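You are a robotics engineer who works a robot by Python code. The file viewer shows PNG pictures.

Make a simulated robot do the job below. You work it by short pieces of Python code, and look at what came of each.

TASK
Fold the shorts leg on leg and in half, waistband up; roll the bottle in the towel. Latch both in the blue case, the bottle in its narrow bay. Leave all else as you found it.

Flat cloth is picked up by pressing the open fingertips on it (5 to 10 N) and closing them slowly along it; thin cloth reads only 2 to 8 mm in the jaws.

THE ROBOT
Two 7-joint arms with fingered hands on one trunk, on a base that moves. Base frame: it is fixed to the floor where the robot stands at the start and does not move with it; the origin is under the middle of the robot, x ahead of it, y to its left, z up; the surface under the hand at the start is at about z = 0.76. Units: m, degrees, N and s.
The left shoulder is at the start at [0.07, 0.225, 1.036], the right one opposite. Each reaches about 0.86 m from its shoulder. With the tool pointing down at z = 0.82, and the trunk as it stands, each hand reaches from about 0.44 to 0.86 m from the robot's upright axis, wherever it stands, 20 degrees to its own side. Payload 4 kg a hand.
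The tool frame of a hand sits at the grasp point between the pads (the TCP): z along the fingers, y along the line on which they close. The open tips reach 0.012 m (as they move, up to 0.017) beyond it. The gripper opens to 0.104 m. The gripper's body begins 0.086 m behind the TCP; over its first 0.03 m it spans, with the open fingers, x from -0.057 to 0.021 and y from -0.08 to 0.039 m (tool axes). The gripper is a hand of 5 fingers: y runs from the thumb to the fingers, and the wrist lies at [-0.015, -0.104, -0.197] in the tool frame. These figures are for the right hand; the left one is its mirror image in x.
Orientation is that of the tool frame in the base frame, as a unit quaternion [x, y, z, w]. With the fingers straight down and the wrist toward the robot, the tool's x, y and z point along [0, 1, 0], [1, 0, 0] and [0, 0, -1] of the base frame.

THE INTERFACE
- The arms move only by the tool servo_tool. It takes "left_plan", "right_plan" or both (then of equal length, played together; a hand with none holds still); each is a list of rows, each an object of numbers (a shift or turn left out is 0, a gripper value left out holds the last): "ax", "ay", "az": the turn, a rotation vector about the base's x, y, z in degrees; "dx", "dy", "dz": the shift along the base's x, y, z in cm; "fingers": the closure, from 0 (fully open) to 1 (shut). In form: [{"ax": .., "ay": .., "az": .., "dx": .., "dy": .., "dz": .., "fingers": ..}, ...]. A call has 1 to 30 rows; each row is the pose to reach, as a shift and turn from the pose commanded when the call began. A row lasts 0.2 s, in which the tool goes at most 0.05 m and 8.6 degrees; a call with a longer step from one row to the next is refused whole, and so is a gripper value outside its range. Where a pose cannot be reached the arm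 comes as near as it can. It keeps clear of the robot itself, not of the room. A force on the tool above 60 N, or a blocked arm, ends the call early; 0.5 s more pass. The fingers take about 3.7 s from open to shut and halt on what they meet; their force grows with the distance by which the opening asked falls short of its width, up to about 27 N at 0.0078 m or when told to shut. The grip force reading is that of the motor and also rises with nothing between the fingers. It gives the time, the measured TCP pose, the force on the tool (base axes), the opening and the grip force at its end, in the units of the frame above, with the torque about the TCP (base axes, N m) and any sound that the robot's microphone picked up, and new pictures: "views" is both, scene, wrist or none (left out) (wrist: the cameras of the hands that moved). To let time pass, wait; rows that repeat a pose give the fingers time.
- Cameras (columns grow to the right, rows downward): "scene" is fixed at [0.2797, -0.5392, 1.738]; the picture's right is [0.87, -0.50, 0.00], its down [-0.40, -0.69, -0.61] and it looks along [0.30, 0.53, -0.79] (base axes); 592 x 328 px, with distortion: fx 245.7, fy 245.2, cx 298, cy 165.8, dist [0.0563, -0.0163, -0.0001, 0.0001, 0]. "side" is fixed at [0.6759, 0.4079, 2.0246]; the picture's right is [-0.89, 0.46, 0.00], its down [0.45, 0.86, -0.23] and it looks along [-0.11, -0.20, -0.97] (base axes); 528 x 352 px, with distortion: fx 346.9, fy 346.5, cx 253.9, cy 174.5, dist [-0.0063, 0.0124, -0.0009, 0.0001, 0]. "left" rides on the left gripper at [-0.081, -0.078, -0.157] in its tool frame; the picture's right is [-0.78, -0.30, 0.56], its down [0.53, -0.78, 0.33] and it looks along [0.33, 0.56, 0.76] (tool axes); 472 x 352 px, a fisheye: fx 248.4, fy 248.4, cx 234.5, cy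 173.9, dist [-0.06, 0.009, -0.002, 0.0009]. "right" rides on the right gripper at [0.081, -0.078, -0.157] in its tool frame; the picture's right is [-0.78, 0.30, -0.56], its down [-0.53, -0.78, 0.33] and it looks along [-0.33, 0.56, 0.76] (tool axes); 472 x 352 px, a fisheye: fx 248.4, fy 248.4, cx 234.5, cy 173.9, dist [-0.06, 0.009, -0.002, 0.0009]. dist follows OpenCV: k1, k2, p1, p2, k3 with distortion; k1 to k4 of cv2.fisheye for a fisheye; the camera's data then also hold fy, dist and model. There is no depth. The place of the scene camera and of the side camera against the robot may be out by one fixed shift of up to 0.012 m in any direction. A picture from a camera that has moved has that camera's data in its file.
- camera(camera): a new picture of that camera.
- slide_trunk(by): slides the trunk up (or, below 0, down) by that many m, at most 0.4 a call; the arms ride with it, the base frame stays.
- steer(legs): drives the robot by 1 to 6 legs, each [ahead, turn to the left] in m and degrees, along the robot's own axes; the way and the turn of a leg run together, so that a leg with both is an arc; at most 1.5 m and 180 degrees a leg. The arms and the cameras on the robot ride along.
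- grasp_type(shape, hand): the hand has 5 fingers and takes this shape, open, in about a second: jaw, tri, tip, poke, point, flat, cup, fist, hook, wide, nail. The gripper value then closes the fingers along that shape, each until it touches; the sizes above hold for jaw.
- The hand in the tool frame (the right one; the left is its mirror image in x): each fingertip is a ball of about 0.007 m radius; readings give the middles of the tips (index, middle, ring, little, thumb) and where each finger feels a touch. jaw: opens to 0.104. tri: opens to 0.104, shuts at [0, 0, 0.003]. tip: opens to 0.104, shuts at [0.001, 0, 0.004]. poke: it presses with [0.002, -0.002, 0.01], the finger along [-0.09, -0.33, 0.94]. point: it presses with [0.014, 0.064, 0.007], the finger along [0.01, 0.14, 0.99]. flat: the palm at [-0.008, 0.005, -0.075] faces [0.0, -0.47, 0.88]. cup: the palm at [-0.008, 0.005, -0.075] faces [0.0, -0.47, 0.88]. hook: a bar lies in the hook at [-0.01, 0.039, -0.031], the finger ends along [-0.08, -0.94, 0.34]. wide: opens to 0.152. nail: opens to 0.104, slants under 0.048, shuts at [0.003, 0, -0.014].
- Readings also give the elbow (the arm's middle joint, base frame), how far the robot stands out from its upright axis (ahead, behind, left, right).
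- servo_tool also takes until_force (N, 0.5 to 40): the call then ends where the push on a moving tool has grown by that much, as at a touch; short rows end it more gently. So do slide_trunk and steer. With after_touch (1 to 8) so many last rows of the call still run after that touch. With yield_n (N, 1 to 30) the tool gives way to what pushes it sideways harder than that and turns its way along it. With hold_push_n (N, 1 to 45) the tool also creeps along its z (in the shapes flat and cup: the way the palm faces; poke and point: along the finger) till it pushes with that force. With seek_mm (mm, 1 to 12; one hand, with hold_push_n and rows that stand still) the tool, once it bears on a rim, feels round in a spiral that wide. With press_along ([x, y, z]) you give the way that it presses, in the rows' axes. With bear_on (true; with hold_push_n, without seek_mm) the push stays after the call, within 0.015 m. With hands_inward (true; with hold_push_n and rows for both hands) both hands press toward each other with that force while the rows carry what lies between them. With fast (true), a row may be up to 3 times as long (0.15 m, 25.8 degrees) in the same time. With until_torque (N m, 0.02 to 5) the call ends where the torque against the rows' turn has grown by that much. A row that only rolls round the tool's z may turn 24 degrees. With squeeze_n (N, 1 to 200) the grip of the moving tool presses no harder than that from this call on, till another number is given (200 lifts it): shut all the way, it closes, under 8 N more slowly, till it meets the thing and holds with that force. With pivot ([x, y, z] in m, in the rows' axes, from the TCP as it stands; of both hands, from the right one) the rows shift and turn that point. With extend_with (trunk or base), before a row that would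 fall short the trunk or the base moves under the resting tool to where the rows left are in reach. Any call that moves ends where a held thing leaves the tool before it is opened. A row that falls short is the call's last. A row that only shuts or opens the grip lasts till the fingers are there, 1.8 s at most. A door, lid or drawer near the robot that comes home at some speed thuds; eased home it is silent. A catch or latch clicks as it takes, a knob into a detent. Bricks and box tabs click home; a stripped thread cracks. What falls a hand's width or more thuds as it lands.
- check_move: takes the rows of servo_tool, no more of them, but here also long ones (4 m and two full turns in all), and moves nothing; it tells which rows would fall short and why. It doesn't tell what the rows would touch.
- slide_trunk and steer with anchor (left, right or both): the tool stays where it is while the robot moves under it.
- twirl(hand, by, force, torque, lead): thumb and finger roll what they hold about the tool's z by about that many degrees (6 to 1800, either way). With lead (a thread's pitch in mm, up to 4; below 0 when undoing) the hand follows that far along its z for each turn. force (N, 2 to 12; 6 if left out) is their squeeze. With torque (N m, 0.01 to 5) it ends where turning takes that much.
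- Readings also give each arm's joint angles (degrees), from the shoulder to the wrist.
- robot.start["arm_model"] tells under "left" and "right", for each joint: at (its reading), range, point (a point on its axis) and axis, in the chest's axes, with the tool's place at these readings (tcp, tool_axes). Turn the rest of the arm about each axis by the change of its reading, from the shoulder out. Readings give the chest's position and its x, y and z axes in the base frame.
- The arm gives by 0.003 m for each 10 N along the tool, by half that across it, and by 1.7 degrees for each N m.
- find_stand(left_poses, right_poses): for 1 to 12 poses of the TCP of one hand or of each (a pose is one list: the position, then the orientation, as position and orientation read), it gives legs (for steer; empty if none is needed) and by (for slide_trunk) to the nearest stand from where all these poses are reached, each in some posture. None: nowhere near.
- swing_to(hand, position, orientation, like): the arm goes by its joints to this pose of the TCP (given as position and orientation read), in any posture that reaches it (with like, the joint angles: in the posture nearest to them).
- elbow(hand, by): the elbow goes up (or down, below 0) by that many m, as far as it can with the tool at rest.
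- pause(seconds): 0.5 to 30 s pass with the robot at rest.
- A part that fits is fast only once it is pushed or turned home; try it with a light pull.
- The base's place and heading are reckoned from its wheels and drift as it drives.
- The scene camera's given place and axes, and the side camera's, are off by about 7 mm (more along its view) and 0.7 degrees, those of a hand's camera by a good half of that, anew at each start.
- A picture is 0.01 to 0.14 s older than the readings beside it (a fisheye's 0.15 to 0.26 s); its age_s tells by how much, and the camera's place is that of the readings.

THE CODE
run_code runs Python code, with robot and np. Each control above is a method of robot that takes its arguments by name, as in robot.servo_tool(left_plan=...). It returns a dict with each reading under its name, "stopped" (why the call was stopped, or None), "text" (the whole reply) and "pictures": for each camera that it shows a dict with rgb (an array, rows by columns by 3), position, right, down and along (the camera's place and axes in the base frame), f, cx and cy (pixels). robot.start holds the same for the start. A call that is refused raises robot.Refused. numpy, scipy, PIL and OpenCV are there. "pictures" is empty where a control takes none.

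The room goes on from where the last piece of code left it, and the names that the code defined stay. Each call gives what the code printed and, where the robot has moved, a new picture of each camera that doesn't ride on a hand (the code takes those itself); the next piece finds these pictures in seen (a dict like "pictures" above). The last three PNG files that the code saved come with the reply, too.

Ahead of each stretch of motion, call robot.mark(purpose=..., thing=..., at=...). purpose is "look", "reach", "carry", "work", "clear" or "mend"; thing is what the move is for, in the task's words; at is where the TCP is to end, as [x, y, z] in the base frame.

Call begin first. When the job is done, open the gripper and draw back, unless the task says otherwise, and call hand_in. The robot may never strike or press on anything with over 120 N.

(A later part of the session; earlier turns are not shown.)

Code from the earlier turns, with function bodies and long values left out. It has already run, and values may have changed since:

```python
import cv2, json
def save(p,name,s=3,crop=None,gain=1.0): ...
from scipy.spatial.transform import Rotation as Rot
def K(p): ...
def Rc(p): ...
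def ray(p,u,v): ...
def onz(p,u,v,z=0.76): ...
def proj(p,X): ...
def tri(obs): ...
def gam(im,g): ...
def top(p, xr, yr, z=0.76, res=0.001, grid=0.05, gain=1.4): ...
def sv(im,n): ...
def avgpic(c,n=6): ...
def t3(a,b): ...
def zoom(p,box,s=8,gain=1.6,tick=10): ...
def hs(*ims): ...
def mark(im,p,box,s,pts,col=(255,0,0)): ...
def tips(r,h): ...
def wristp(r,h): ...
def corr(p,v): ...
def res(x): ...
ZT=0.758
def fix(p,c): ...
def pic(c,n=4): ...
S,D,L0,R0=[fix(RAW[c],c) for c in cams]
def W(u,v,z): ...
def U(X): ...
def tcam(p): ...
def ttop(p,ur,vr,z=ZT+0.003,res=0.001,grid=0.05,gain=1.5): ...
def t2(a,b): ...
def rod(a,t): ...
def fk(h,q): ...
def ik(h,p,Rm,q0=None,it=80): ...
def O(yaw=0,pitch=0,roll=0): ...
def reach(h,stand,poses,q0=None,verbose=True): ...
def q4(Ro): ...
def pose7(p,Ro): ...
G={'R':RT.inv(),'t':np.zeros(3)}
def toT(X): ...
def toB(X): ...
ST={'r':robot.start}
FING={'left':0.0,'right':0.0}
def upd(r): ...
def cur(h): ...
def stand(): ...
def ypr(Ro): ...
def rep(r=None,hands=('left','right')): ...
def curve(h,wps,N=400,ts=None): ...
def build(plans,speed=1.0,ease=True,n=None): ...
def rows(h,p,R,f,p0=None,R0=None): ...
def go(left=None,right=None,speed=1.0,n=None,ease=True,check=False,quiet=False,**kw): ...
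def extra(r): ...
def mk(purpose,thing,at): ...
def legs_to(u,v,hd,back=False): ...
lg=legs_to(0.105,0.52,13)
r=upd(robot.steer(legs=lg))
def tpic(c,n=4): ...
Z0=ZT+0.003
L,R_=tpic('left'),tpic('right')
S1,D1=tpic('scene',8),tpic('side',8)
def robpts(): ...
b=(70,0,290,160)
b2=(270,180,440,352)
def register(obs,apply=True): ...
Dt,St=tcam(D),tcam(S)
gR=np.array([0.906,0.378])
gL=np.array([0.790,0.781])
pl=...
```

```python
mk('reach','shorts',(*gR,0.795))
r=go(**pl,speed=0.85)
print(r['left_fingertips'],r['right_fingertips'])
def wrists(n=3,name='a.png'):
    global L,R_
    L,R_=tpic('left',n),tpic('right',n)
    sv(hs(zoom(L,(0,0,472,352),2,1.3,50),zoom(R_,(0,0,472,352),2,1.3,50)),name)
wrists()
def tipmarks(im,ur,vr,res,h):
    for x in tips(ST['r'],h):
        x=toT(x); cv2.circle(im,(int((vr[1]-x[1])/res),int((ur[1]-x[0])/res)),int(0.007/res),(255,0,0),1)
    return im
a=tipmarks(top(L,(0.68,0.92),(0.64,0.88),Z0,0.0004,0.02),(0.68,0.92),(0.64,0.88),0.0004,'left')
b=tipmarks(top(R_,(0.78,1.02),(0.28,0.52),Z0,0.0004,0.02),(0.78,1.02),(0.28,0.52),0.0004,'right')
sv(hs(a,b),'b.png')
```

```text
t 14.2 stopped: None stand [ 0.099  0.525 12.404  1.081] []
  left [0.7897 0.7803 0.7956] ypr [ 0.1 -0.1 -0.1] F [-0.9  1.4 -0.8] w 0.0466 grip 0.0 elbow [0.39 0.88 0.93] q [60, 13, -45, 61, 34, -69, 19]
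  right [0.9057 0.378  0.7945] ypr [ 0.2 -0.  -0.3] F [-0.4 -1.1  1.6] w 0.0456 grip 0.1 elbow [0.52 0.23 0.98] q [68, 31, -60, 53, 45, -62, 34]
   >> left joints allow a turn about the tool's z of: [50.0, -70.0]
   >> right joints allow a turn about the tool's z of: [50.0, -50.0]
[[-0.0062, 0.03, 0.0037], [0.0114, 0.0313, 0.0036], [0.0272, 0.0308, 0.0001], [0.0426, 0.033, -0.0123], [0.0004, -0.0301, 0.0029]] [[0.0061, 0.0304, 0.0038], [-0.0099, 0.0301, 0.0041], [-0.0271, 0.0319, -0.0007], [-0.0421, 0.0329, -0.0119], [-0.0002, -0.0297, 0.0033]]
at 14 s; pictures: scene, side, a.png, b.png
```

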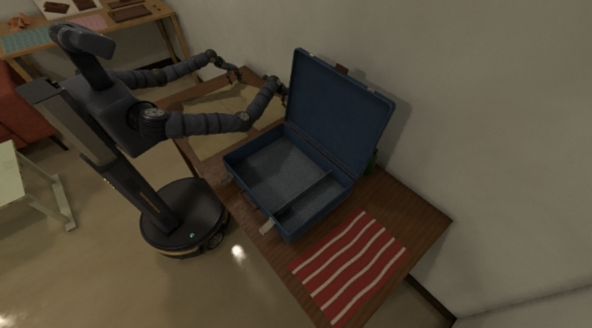

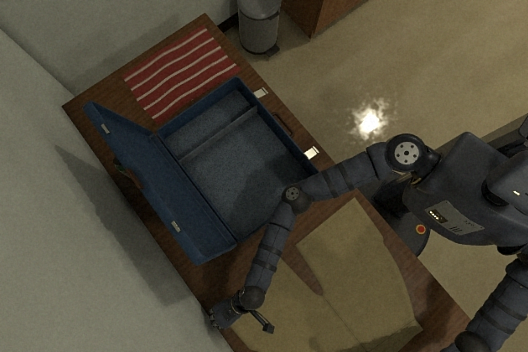

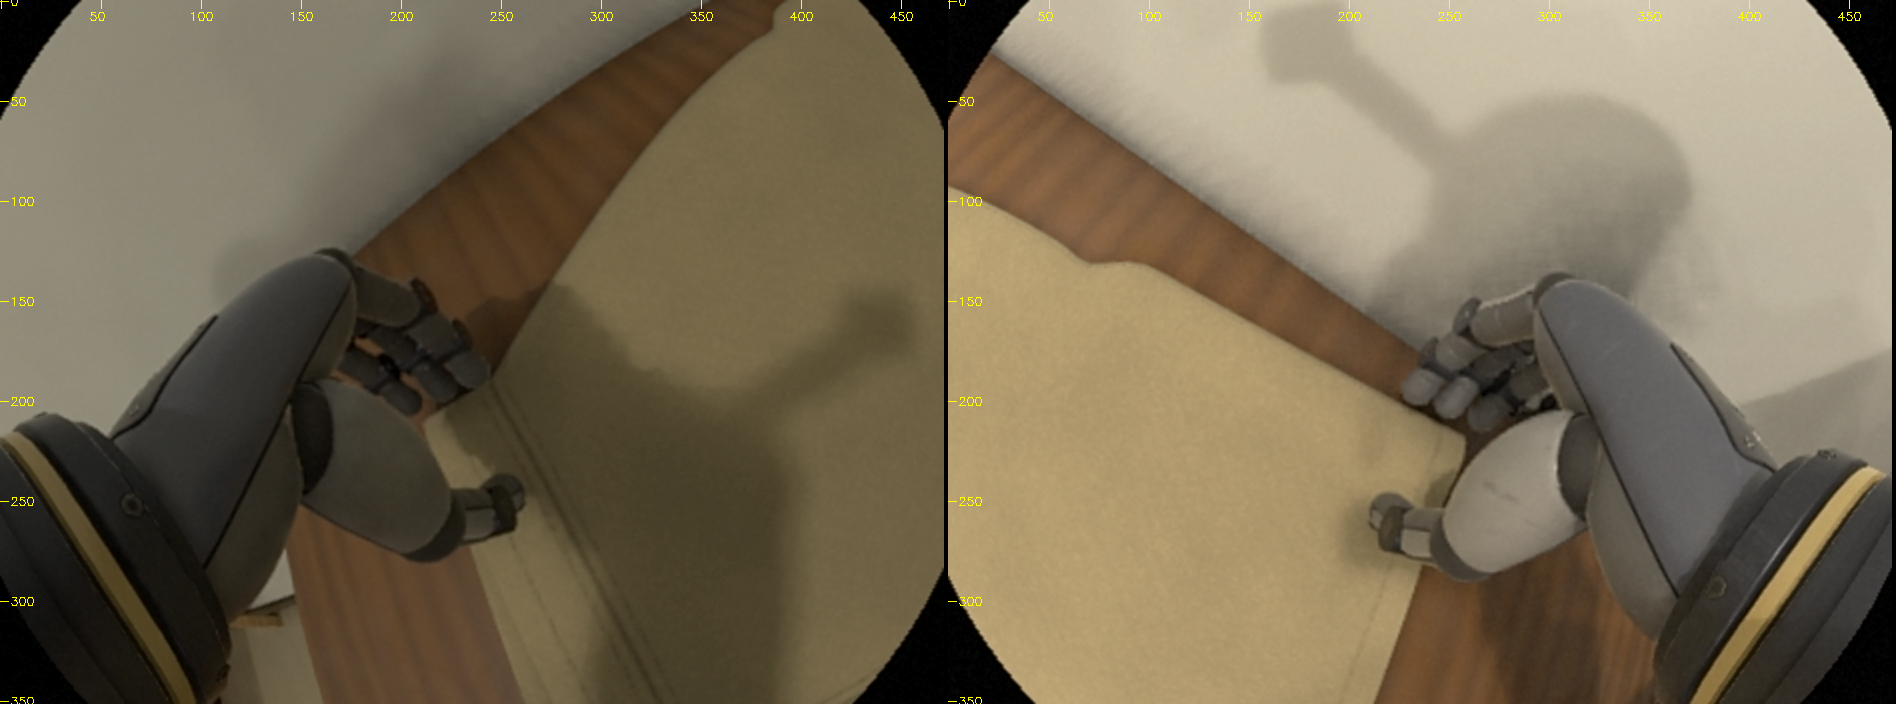

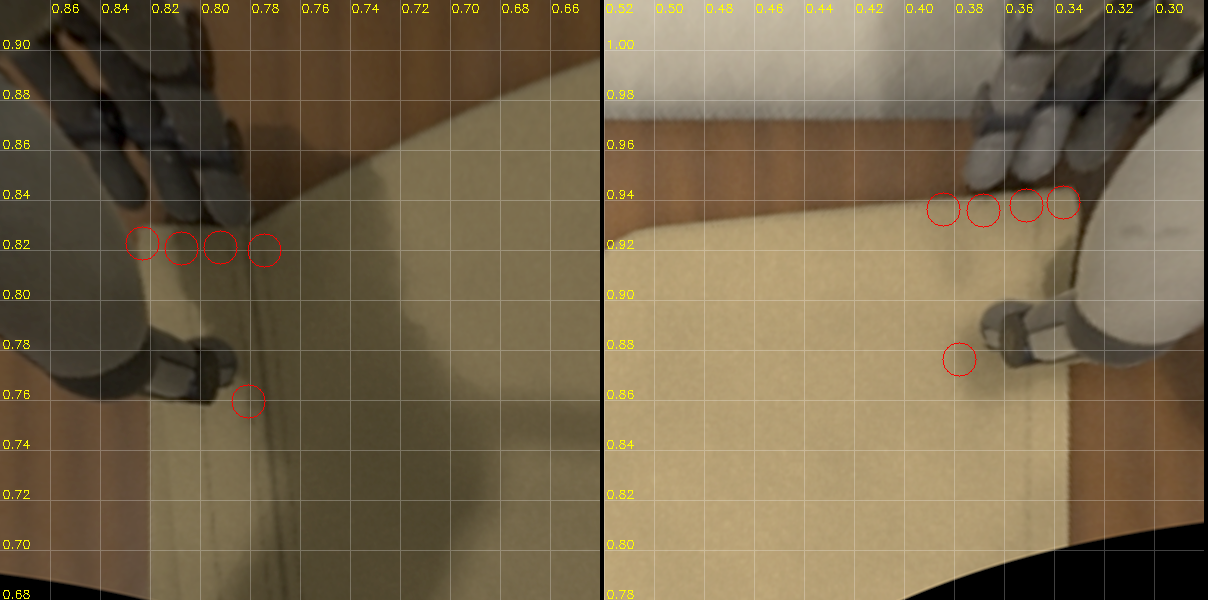

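```python
def still(hands,fs,**kw):
    r=upd(robot.servo_tool(**{h+'_plan':[dict(fingers=float(f)) for f in fs] for h in hands},**kw))
    for h in hands: FING[h]=float(fs[-1])
    rep(r,hands); extra(r); return r
go(left=[((*gL,0.776),O(0,0.8))],right=[((*gR,0.776),O(0,0.8))],n=2)
r=still(['left','right'],[0.55]*4+list(np.linspace(0.55,1,13)[1:])+[1,1],hold_push_n=7)
print(r['text'])
wrists()
```

```text
t 14.9 stopped: None stand [ 0.099  0.525 12.404  1.081] []
  left [0.7904 0.7812 0.7758] ypr [0.1 0.7 0. ] F [-0.4  0.5  0.5] w 0.0474 grip 0.2 elbow [0.39 0.88 0.92] q [58, 13, -45, 61, 32, -66, 19]
  right [0.9064 0.3778 0.7758] ypr [-0.2  0.6  0.4] F [-0.1 -0.7  2.1] w 0.0462 grip 0.1 elbow [0.52 0.23 0.97] q [67, 31, -60, 52, 44, -59, 34]
   >> left joints allow a turn about the tool's z of: [50.0, -70.0]
   >> right joints allow a turn about the tool's z of: [50.0, -50.0]
t 22.2 stopped: None stand [ 0.099  0.525 12.404  1.081] []
  left [0.7909 0.7793 0.7734] ypr [-0.1  1.4 -0. ] F [-1.5 -0.5  7. ] w 0.0099 grip 27.4 elbow [0.39 0.88 0.92] q [58, 12, -45, 60, 32, -65, 19]
  right [0.9062 0.3776 0.7725] ypr [-0.2  0.9  0.5] F [-0.4 -2.   7.3] w 0.0054 grip 26.3 elbow [0.52 0.23 0.97] q [66, 30, -59, 52, 43, -58, 34]
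   >> left joints allow a turn about the tool's z of: [50.0, -70.0]
   >> right joints allow a turn about the tool's z of: [50.0, -50.0]
clock: 22.2
left_position: [0.6325, 0.9048, 0.7734]
left_orientation: [0.638, 0.77, 0.009, 0.008]
left_wrist_force: [-1.4, -0.8, 7.0]
left_mean force: [-0.34, 0.04, 6.35]
left_wrist_torque: [0.04, -0.26, -0.04]
left_width: 0.0099
left_gripper_force: 27.4
left_shape: jaw
left_fingertips: [[-0.0051, 0.0137, 0.0037], [0.0108, 0.0125, 0.0029], [0.0268, 0.0089, 0.0016], [0.0425, 0.0097, -0.0122], [-0.0007, -0.0037, 0.0002]]
left_joint angles: [58.0, 12.5, -45.1, 60.4, 32.0, -64.7, 19.3]
left_elbow: [0.217, 0.924, 0.92]
right_position: [0.821, 0.5318, 0.7725]
right_orientation: [0.639, 0.769, 0.009, 0.002]
right_wrist_force: [0.0, -2.0, 7.3]
right_mean force: [-0.35, -1.11, 6.32]
right_wrist_torque: [0.12, 0.1, 0.16]
right_width: 0.0054
right_gripper_force: 26.3
right_shape: jaw
right_fingertips: [[0.0088, 0.0106, 0.0037], [-0.0115, 0.0094, 0.0025], [-0.0267, 0.0066, 0.0006], [-0.0429, 0.0083, -0.0117], [0.0033, -0.0026, -0.0003]]
right_joint angles: [66.1, 30.4, -59.4, 52.1, 43.1, -57.9, 34.5]
right_elbow: [0.4679, 0.314, 0.971]
left joints allow a turn about the tool's z of: [50.0, -70.0]
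right joints allow a turn about the tool's z of: [50.0, -50.0]
trunk travel left (down, up): [-0.576, 0.364]
robot x, y, heading: [0.0009, 0.5251, 23.2]
stands out: [0.8, 0.27, 0.36, 0.45]
chest position: [0.0029, 0.524, 1.0807]
chest axes: [[0.9186, 0.3953, 0.0018], [-0.3953, 0.9186, 0.0002], [-0.0016, -0.0009, 1.0]]
at 22 s; pictures: scene, side, a.png
```

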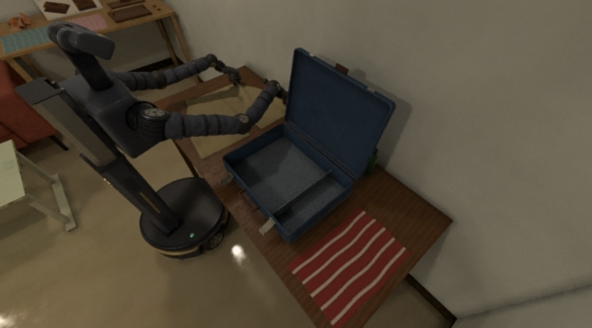

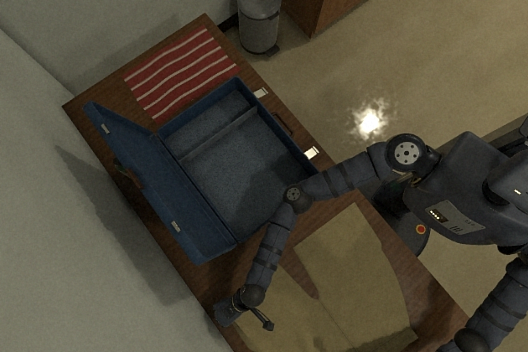

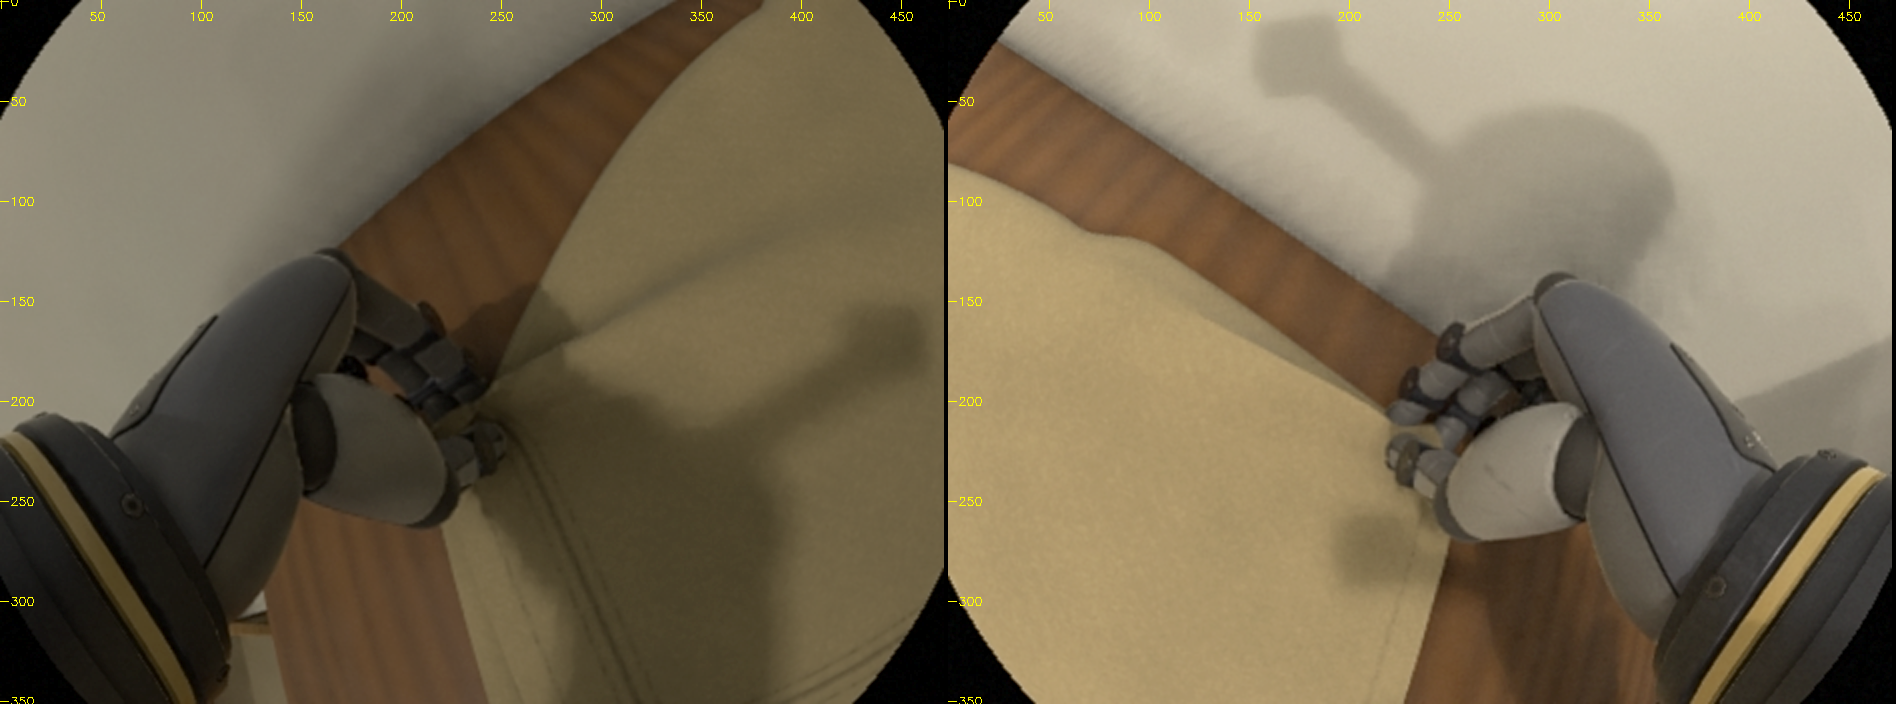

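```python
def fixed(n=6):
    global S1,D1
    S1,D1=tpic('scene',n),tpic('side',n)
fixed()
sv(hs(top(S1,(0.25,1.0),(0.2,0.98),Z0),top(D1,(0.25,1.0),(0.2,0.98),Z0)),'a.png')
sv(hs(top(L,(0.35,1.0),(0.25,0.98),Z0),top(R_,(0.35,1.0),(0.25,0.98),Z0)),'b.png')
```

```text
at 22 s; pictures: a.png, b.png
```

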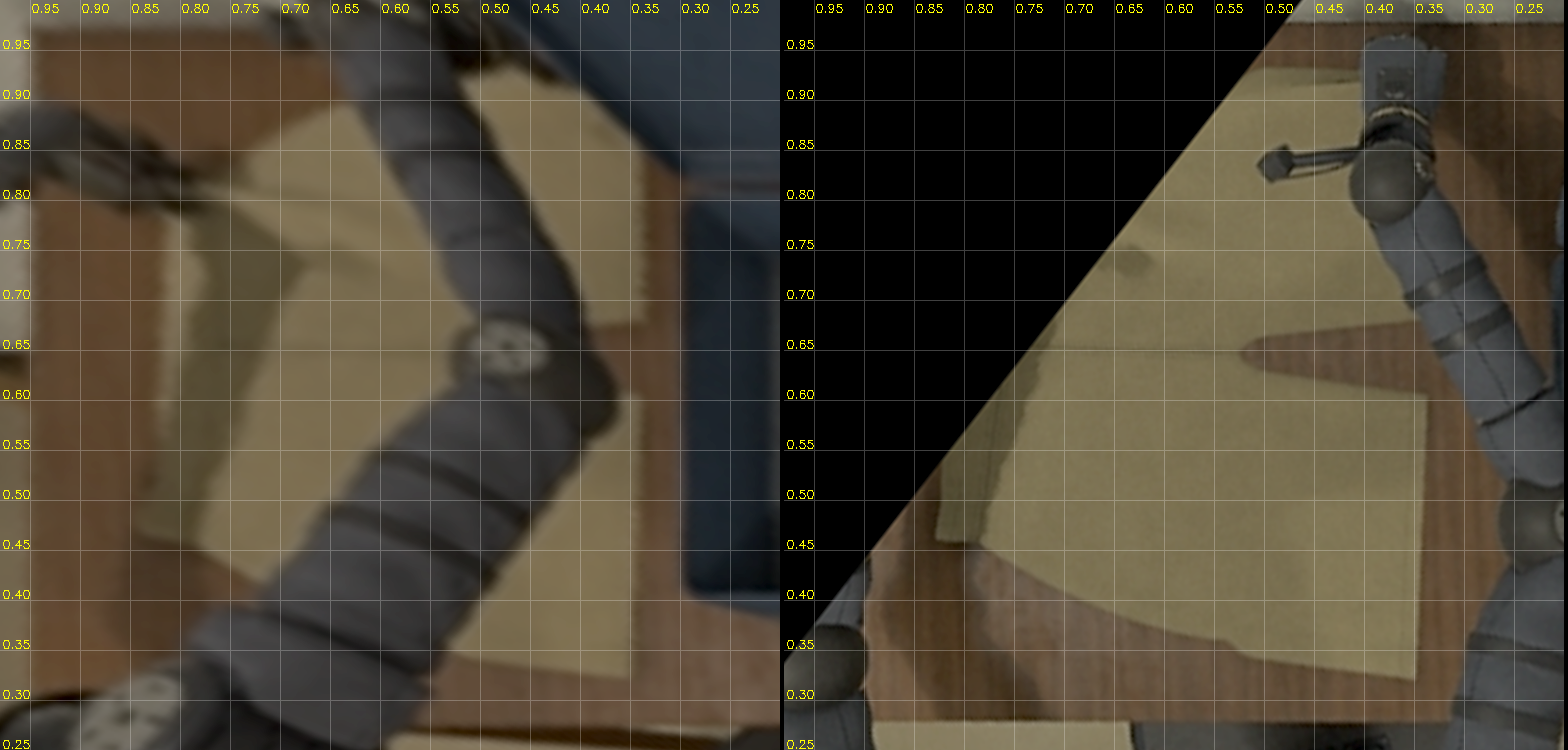

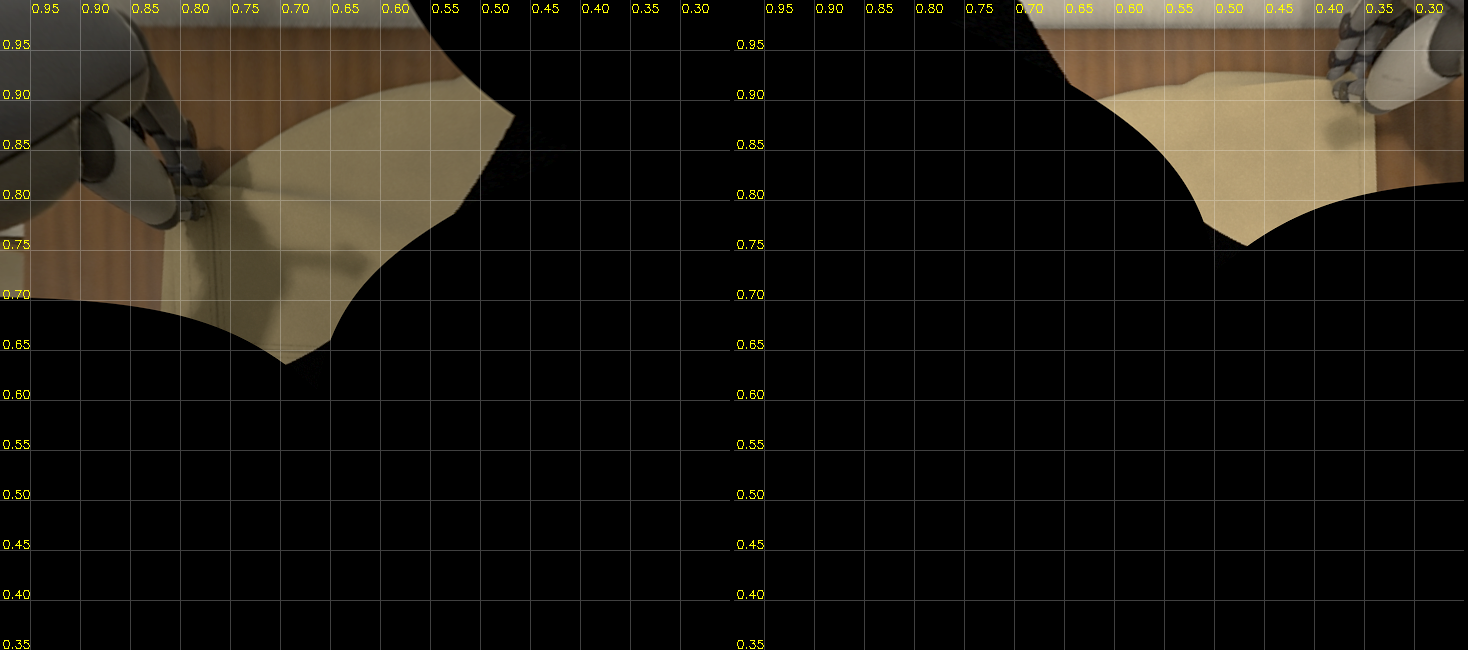

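```python
mk('work','shorts',(0.39,0.388,0.79))
r=go(left=[((0.782,0.785,0.80),O(0,1)),((0.765,0.792,0.828),O(0,3)),((0.745,0.800,0.848),O(0,6))],
     right=[((0.885,0.382,0.82),O(0,1)),((0.825,0.390,0.895),O(0,3)),((0.745,0.400,0.955),O(0,6))],speed=0.55)
wrists()
```

```text
t 25.1 stopped: None stand [ 0.099  0.525 12.404  1.081] []
  left [0.7447 0.8016 0.8415] ypr [-0.2  5.4 -0.1] F [ 0.4 -0.7 -0.9] w 0.0061 grip 27.2 elbow [0.35 0.93 0.92] q [55, 22, -41, 83, 33, -75, 24]
  right [0.7445 0.4001 0.9504] ypr [-0.1  5.9 -0.3] F [ 0.6 -2.2  1.4] w 0.0003 grip 27.6 elbow [0.49 0.13 1.01] q [70, 49, -54, 108, 45, -92, 56]
   >> left joints allow a turn about the tool's z of: [90.0, -110.0]
   >> right joints allow a turn about the tool's z of: [140.0, -200.0]
at 26 s; pictures: scene, side, a.png
```

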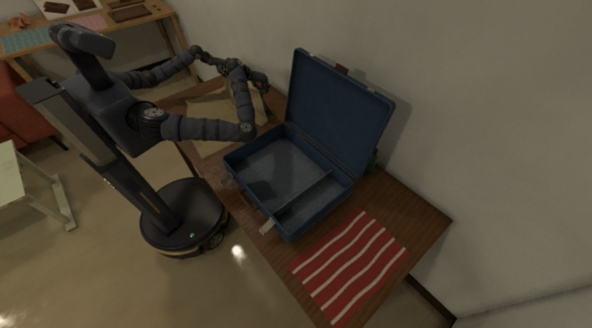

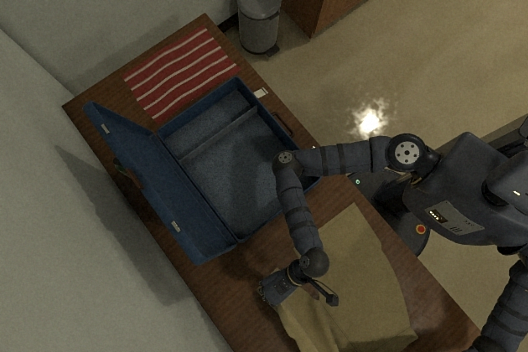

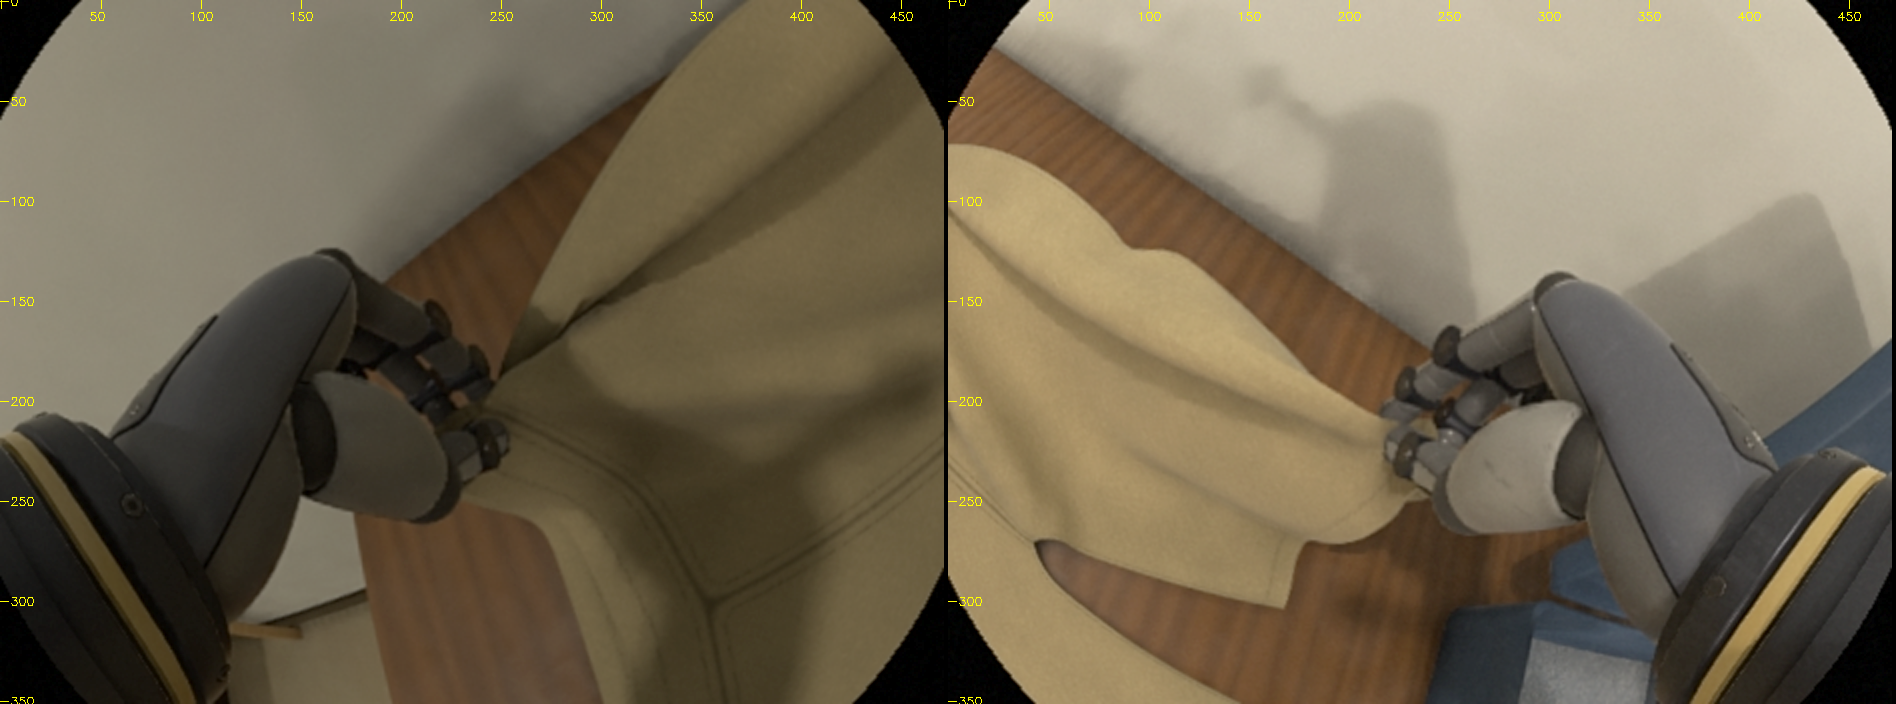

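```python
r=upd(robot.steer(legs=[[-0.19,0]])); rep(r); extra(r)
wrists(); fixed(3)
sv(hs(top(S1,(0.25,1.0),(0.2,0.98),Z0),top(D1,(0.25,1.0),(0.2,0.98),Z0)),'b.png')
```

```text
t 27.4 stopped: None stand [-0.083  0.484 12.104  1.081] []
  left [0.5609 0.7606 0.8392] ypr [-0.3  5.3 -0.1] F [-0.1 -0.9 -0.4] w 0.0061 grip 26.9 elbow [0.17 0.89 0.91] q [55, 22, -41, 83, 33, -75, 24]
  right [0.5618 0.3584 0.9489] ypr [-0.1  5.6 -0.4] F [-0.6 -1.2 -0.5] w 0.0003 grip 27.2 elbow [0.3  0.09 1.01] q [70, 49, -54, 107, 45, -92, 56]
at 28 s; pictures: scene, side, a.png, b.png
```

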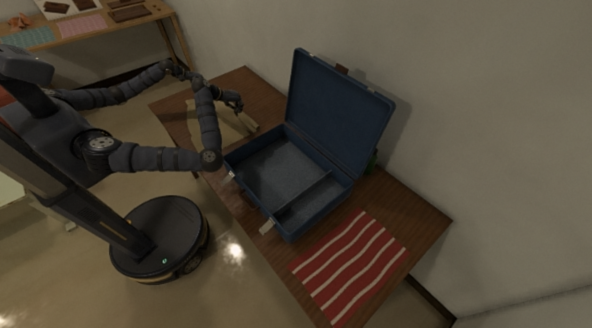

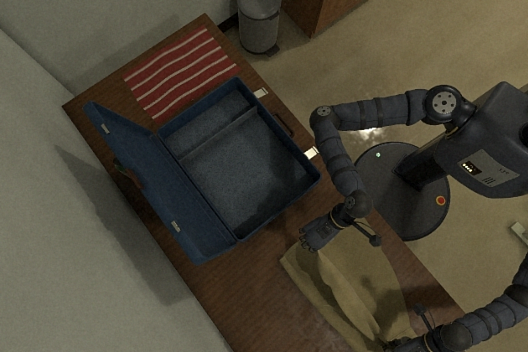

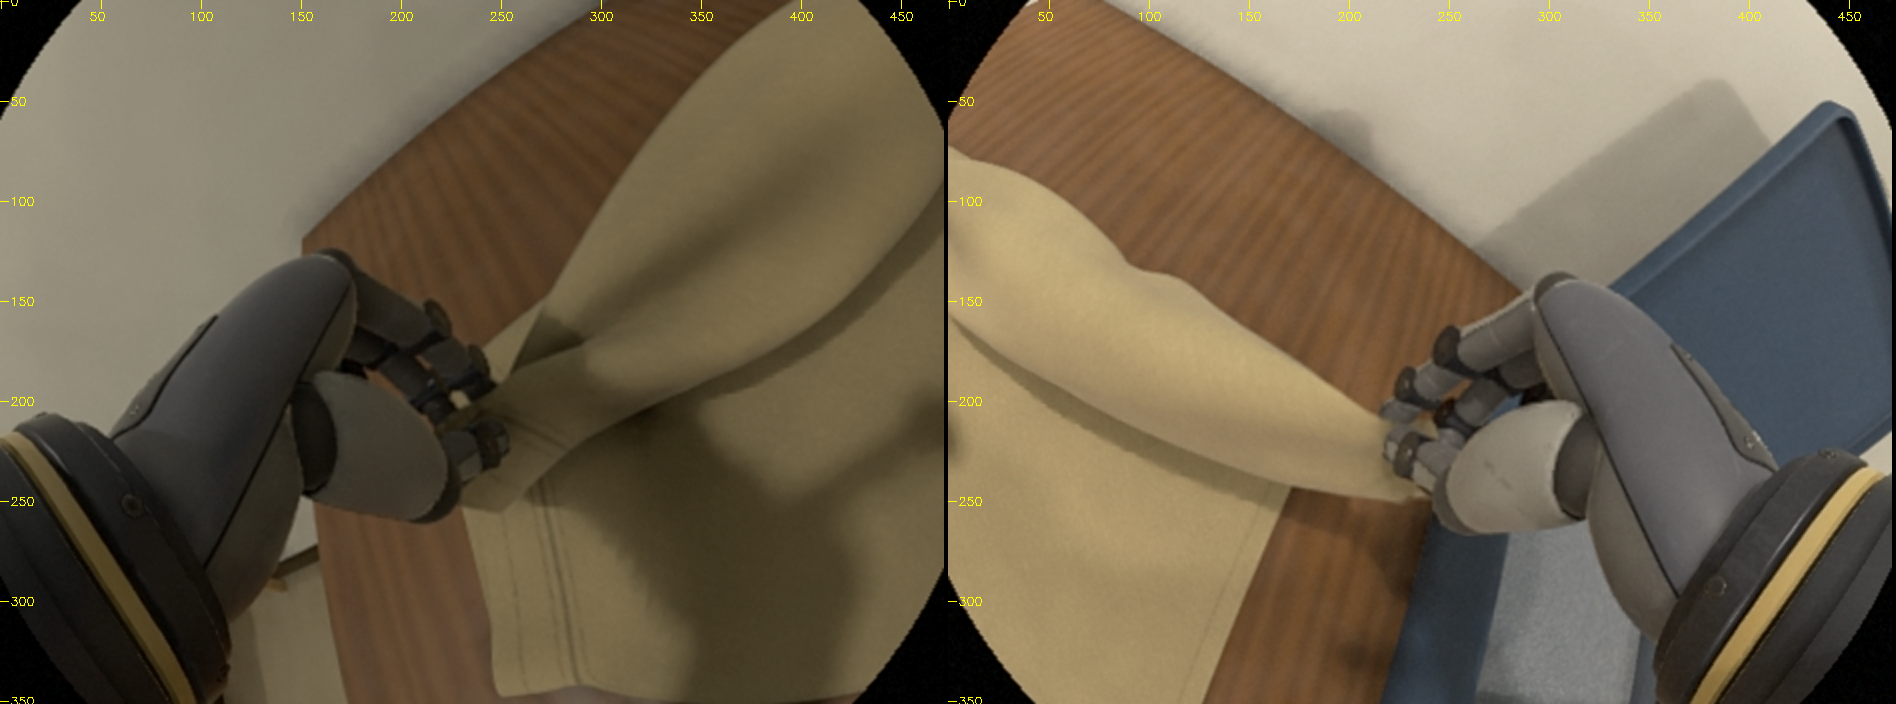

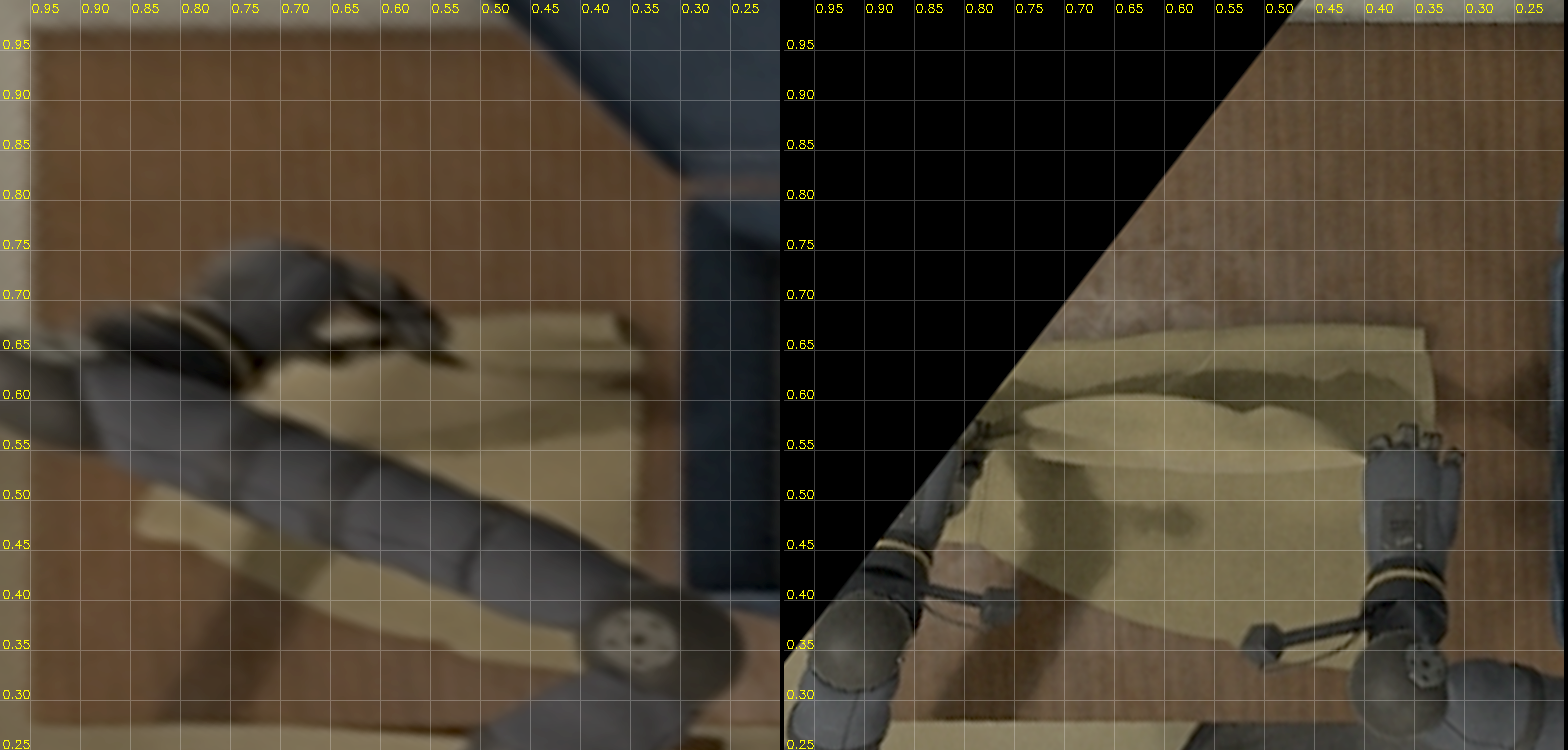

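```python
pl=dict(left=[((0.548,0.775,0.825),O(0,14)),((0.530,0.786,0.805),O(0,26)),((0.515,0.790,0.786),O(0,35))],
     right=[((0.495,0.372,0.915),O(0,14)),((0.430,0.384,0.855),O(0,26)),((0.382,0.388,0.788),O(0,35))])
go(**pl,check=True)
reach('right',stand(),[(w[0],w[1]) for w in pl['right']],np.radians(ST['r']['right_joint angles']))
reach('left',stand(),[(w[0],w[1]) for w in pl['left']],np.radians(ST['r']['left_joint angles']));
```

```text
7 rows: every row is in reach
left fingertips at the last pose, as now bent (base frame): [[0.373, 0.858, 0.793], [0.368, 0.877, 0.791], [0.358, 0.891, 0.79], [0.349, 0.905, 0.802], [0.357, 0.86, 0.785]]
right fingertips at the last pose, as now bent (base frame): [[0.313, 0.455, 0.792], [0.307, 0.434, 0.79], [0.31, 0.417, 0.791], [0.307, 0.4, 0.802], [0.302, 0.448, 0.79]]
right [0.495 0.372 0.915] err 0.000 [ 63.  54. -58. 127.  33. -93.  71.] elbow [0.27 0.07 1.  ] wrist [0.35 0.36 1.08]
right [0.43  0.384 0.855] err 0.000 [ 50.  55. -71. 141.   1. -96.  84.] elbow [0.25 0.06 0.95] wrist [0.25 0.37 0.99]
right [0.382 0.388 0.788] err 0.000 [ 35.  52. -83. 139. -32. -97.  92.] elbow [0.21 0.06 0.9 ] wrist [0.18 0.37 0.89]
left [0.548 0.775 0.825] err 0.000 [ 47.  28. -40.  92.  28. -66.  27.] elbow [0.13 0.91 0.89] wrist [0.4  0.79 0.99]
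left [0.53  0.786 0.805] err 0.000 [ 35.  33. -37. 100.  17. -51.  33.] elbow [0.07 0.92 0.86] wrist [0.35 0.8  0.94]
left [0.515 0.79  0.786] err 0.000 [ 25.  34. -34. 102.   4. -39.  39.] elbow [0.03 0.92 0.83] wrist [0.32 0.8  0.89]
at 28 s; pictures: scene, side
```

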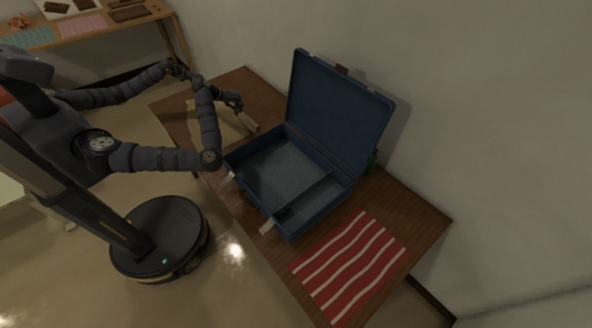

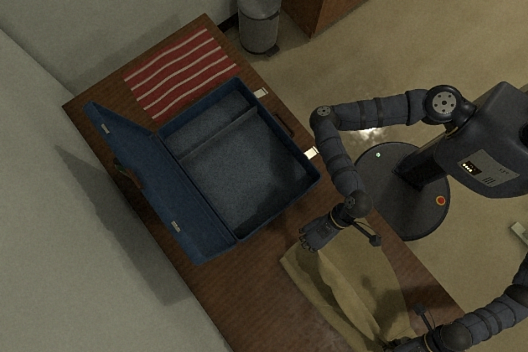

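```python
r=go(**pl,speed=0.55)
wrists(); fixed(3)
sv(hs(top(S1,(0.25,0.8),(0.2,0.98),Z0),top(D1,(0.25,0.8),(0.2,0.98),Z0)),'b.png')
```

```text
t 31.3 stopped: None stand [-0.083  0.484 12.104  1.08 ] []
  left [0.5133 0.7898 0.7876] ypr [-0.  35.2  0.1] F [ 1.1 -4.   0.4] w 0.0058 grip 26.9 elbow [0.03 0.91 0.83] q [24, 32, -32, 103, 5, -39, 36]
  right [0.3793 0.388  0.7893] ypr [-0.1 35.1  0.2] F [-0.5 -0.5  2.2] w 0.0003 grip 26.9 elbow [0.21 0.06 0.9 ] q [35, 52, -84, 140, -32, -98, 92]
   >> left joints allow a turn about the tool's z of: [40.0, -70.0]
   >> right joints allow a turn about the tool's z of: [90.0, -330.0]
at 32 s; pictures: scene, side, a.png, b.png
```

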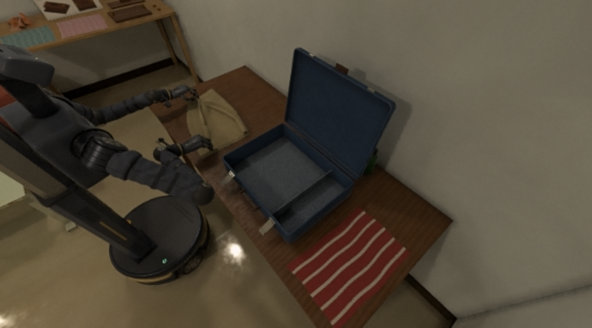

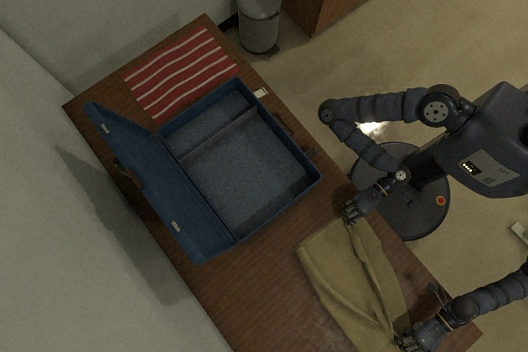

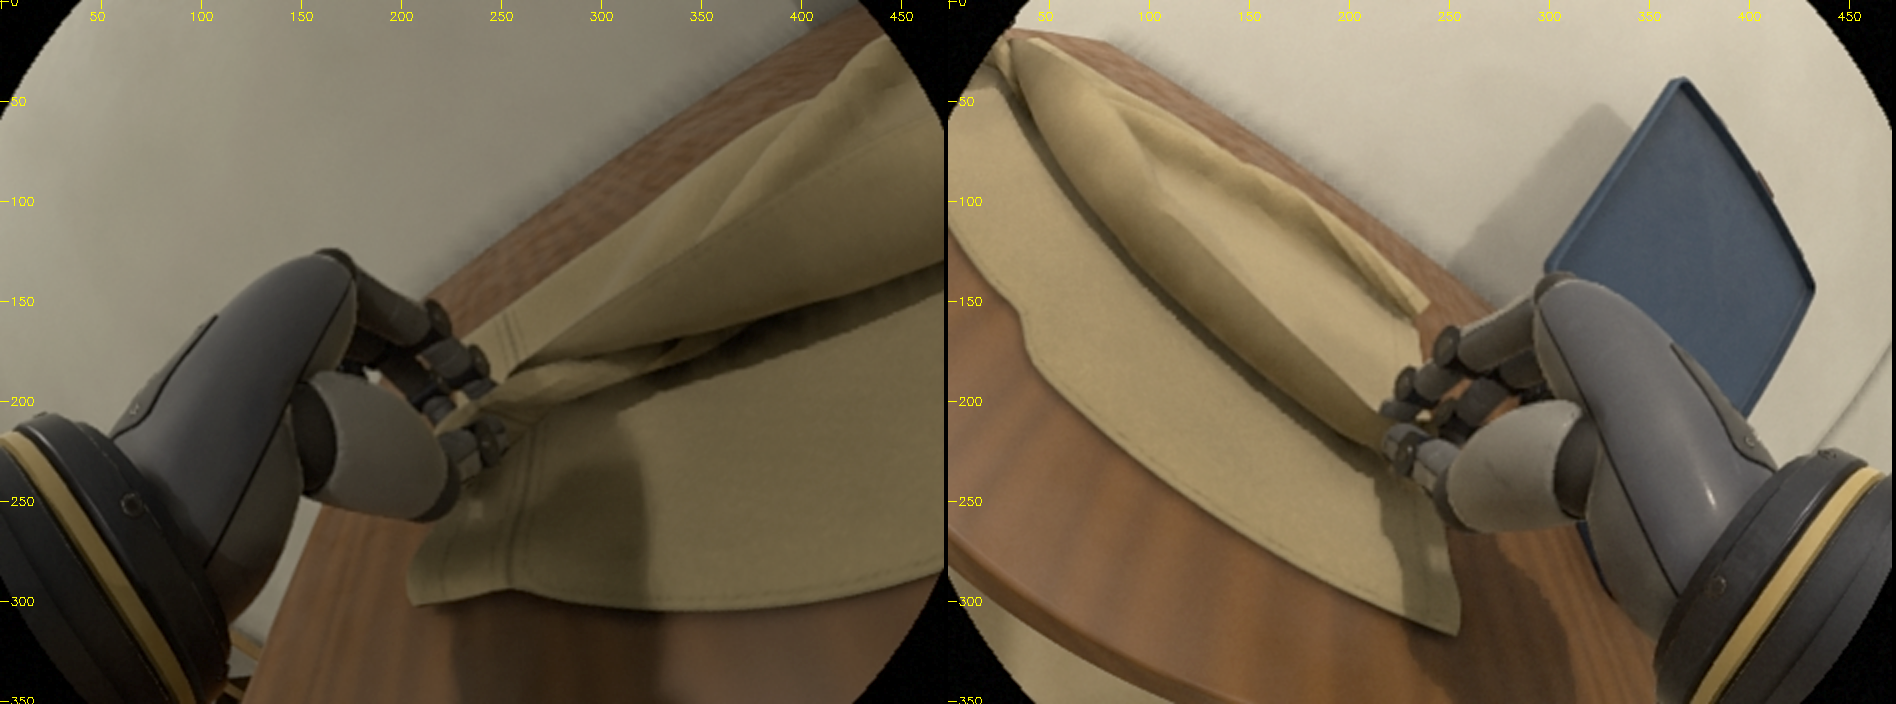

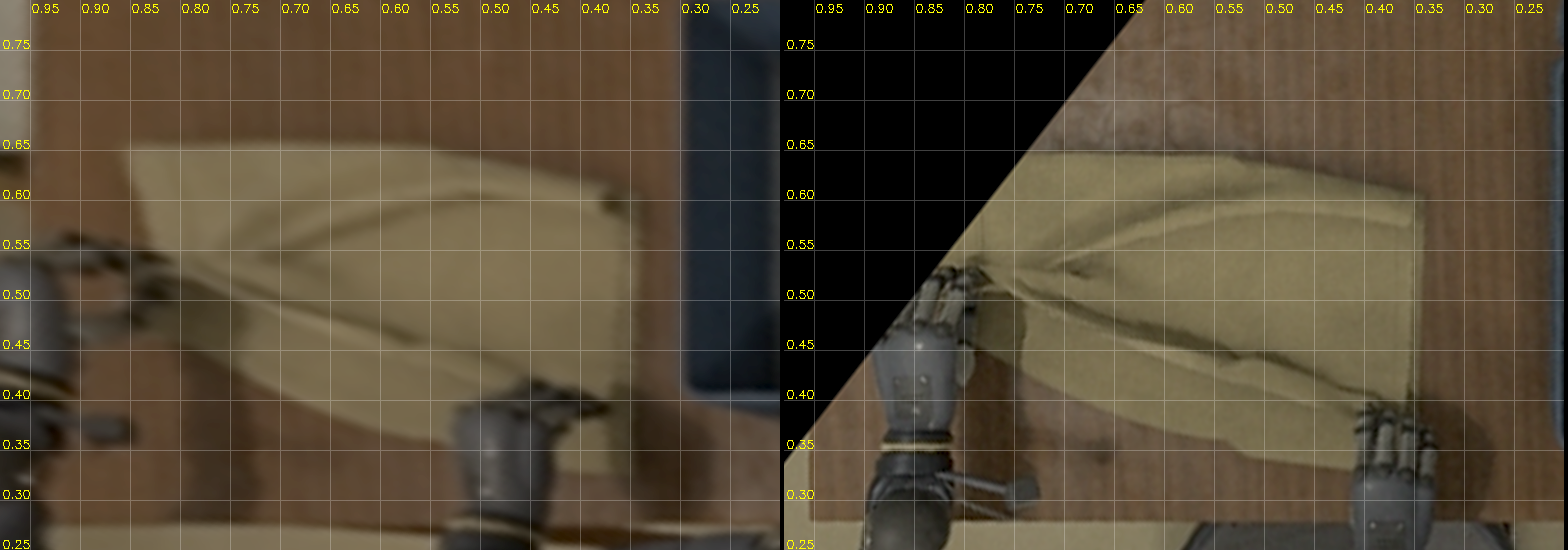

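```python
mk('clear','shorts',(0.40,0.388,0.86))
pl=dict(left=[((0.508,0.790,0.795),O(0,33),0.72),((0.495,0.792,0.83),O(0,25),0.58),((0.50,0.80,0.87),O(0,14),0.5)],
     right=[((0.374,0.388,0.797),O(0,33),0.72),((0.366,0.388,0.83),O(0,20),0.58),((0.385,0.388,0.87),O(0,8),0.5)])
go(**pl,check=True)
r=go(**pl,speed=0.7)
wrists(); fixed(4)
sv(hs(top(S1,(0.25,0.8),(0.2,0.98),Z0),top(D1,(0.25,0.8),(0.2,0.98),Z0)),'b.png')
```

```text
10 rows: right hand would fall short: row 7, 8, 9, 10 (row 7: joint 4 at its end (1 is at the shoulder); short by 0.013 m and 5.0 degrees; another posture of the arm reaches the last pose; with extend_with the robot looks for a place from which the rows are in reach)
left fingertips at the last pose, as now bent (base frame): [[0.359, 0.865, 0.87], [0.353, 0.885, 0.869], [0.344, 0.898, 0.871], [0.34, 0.914, 0.884], [0.342, 0.867, 0.87]]
right fingertips at the last pose, as now bent (base frame): [[0.318, 0.456, 0.867], [0.313, 0.435, 0.87], [0.316, 0.418, 0.871], [0.318, 0.402, 0.883], [0.308, 0.449, 0.87]]
t 34.1 stopped: None stand [-0.083  0.484 12.104  1.081] []
  left [0.4982 0.7906 0.8136] ypr [ 0.2 29.   0.1] F [ 0.8  1.  -2.1] w 0.0379 grip 0.1 elbow [0.04 0.93 0.85] q [29, 36, -35, 108, 14, -50, 35]
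  right [0.3727 0.388  0.8043] ypr [ 0.4 30.4 -0.3] F [-1.3 -1.7  0.3] w 0.0358 grip 0.1 elbow [0.22 0.06 0.91] q [37, 52, -80, 144, -23, -100, 88]
   >> right hand out of reach, approached as far as the arm can: row 9 (row 9: joint 4 at its end (1 is at the shoulder); short by 0.011 m and 4.0 degrees)
   >> left joints allow a turn about the tool's z of: [220.0, -120.0]
   >> right joints allow a turn about the tool's z of: [80.0, 0.0]
at 34 s; pictures: scene, side, a.png, b.png
```

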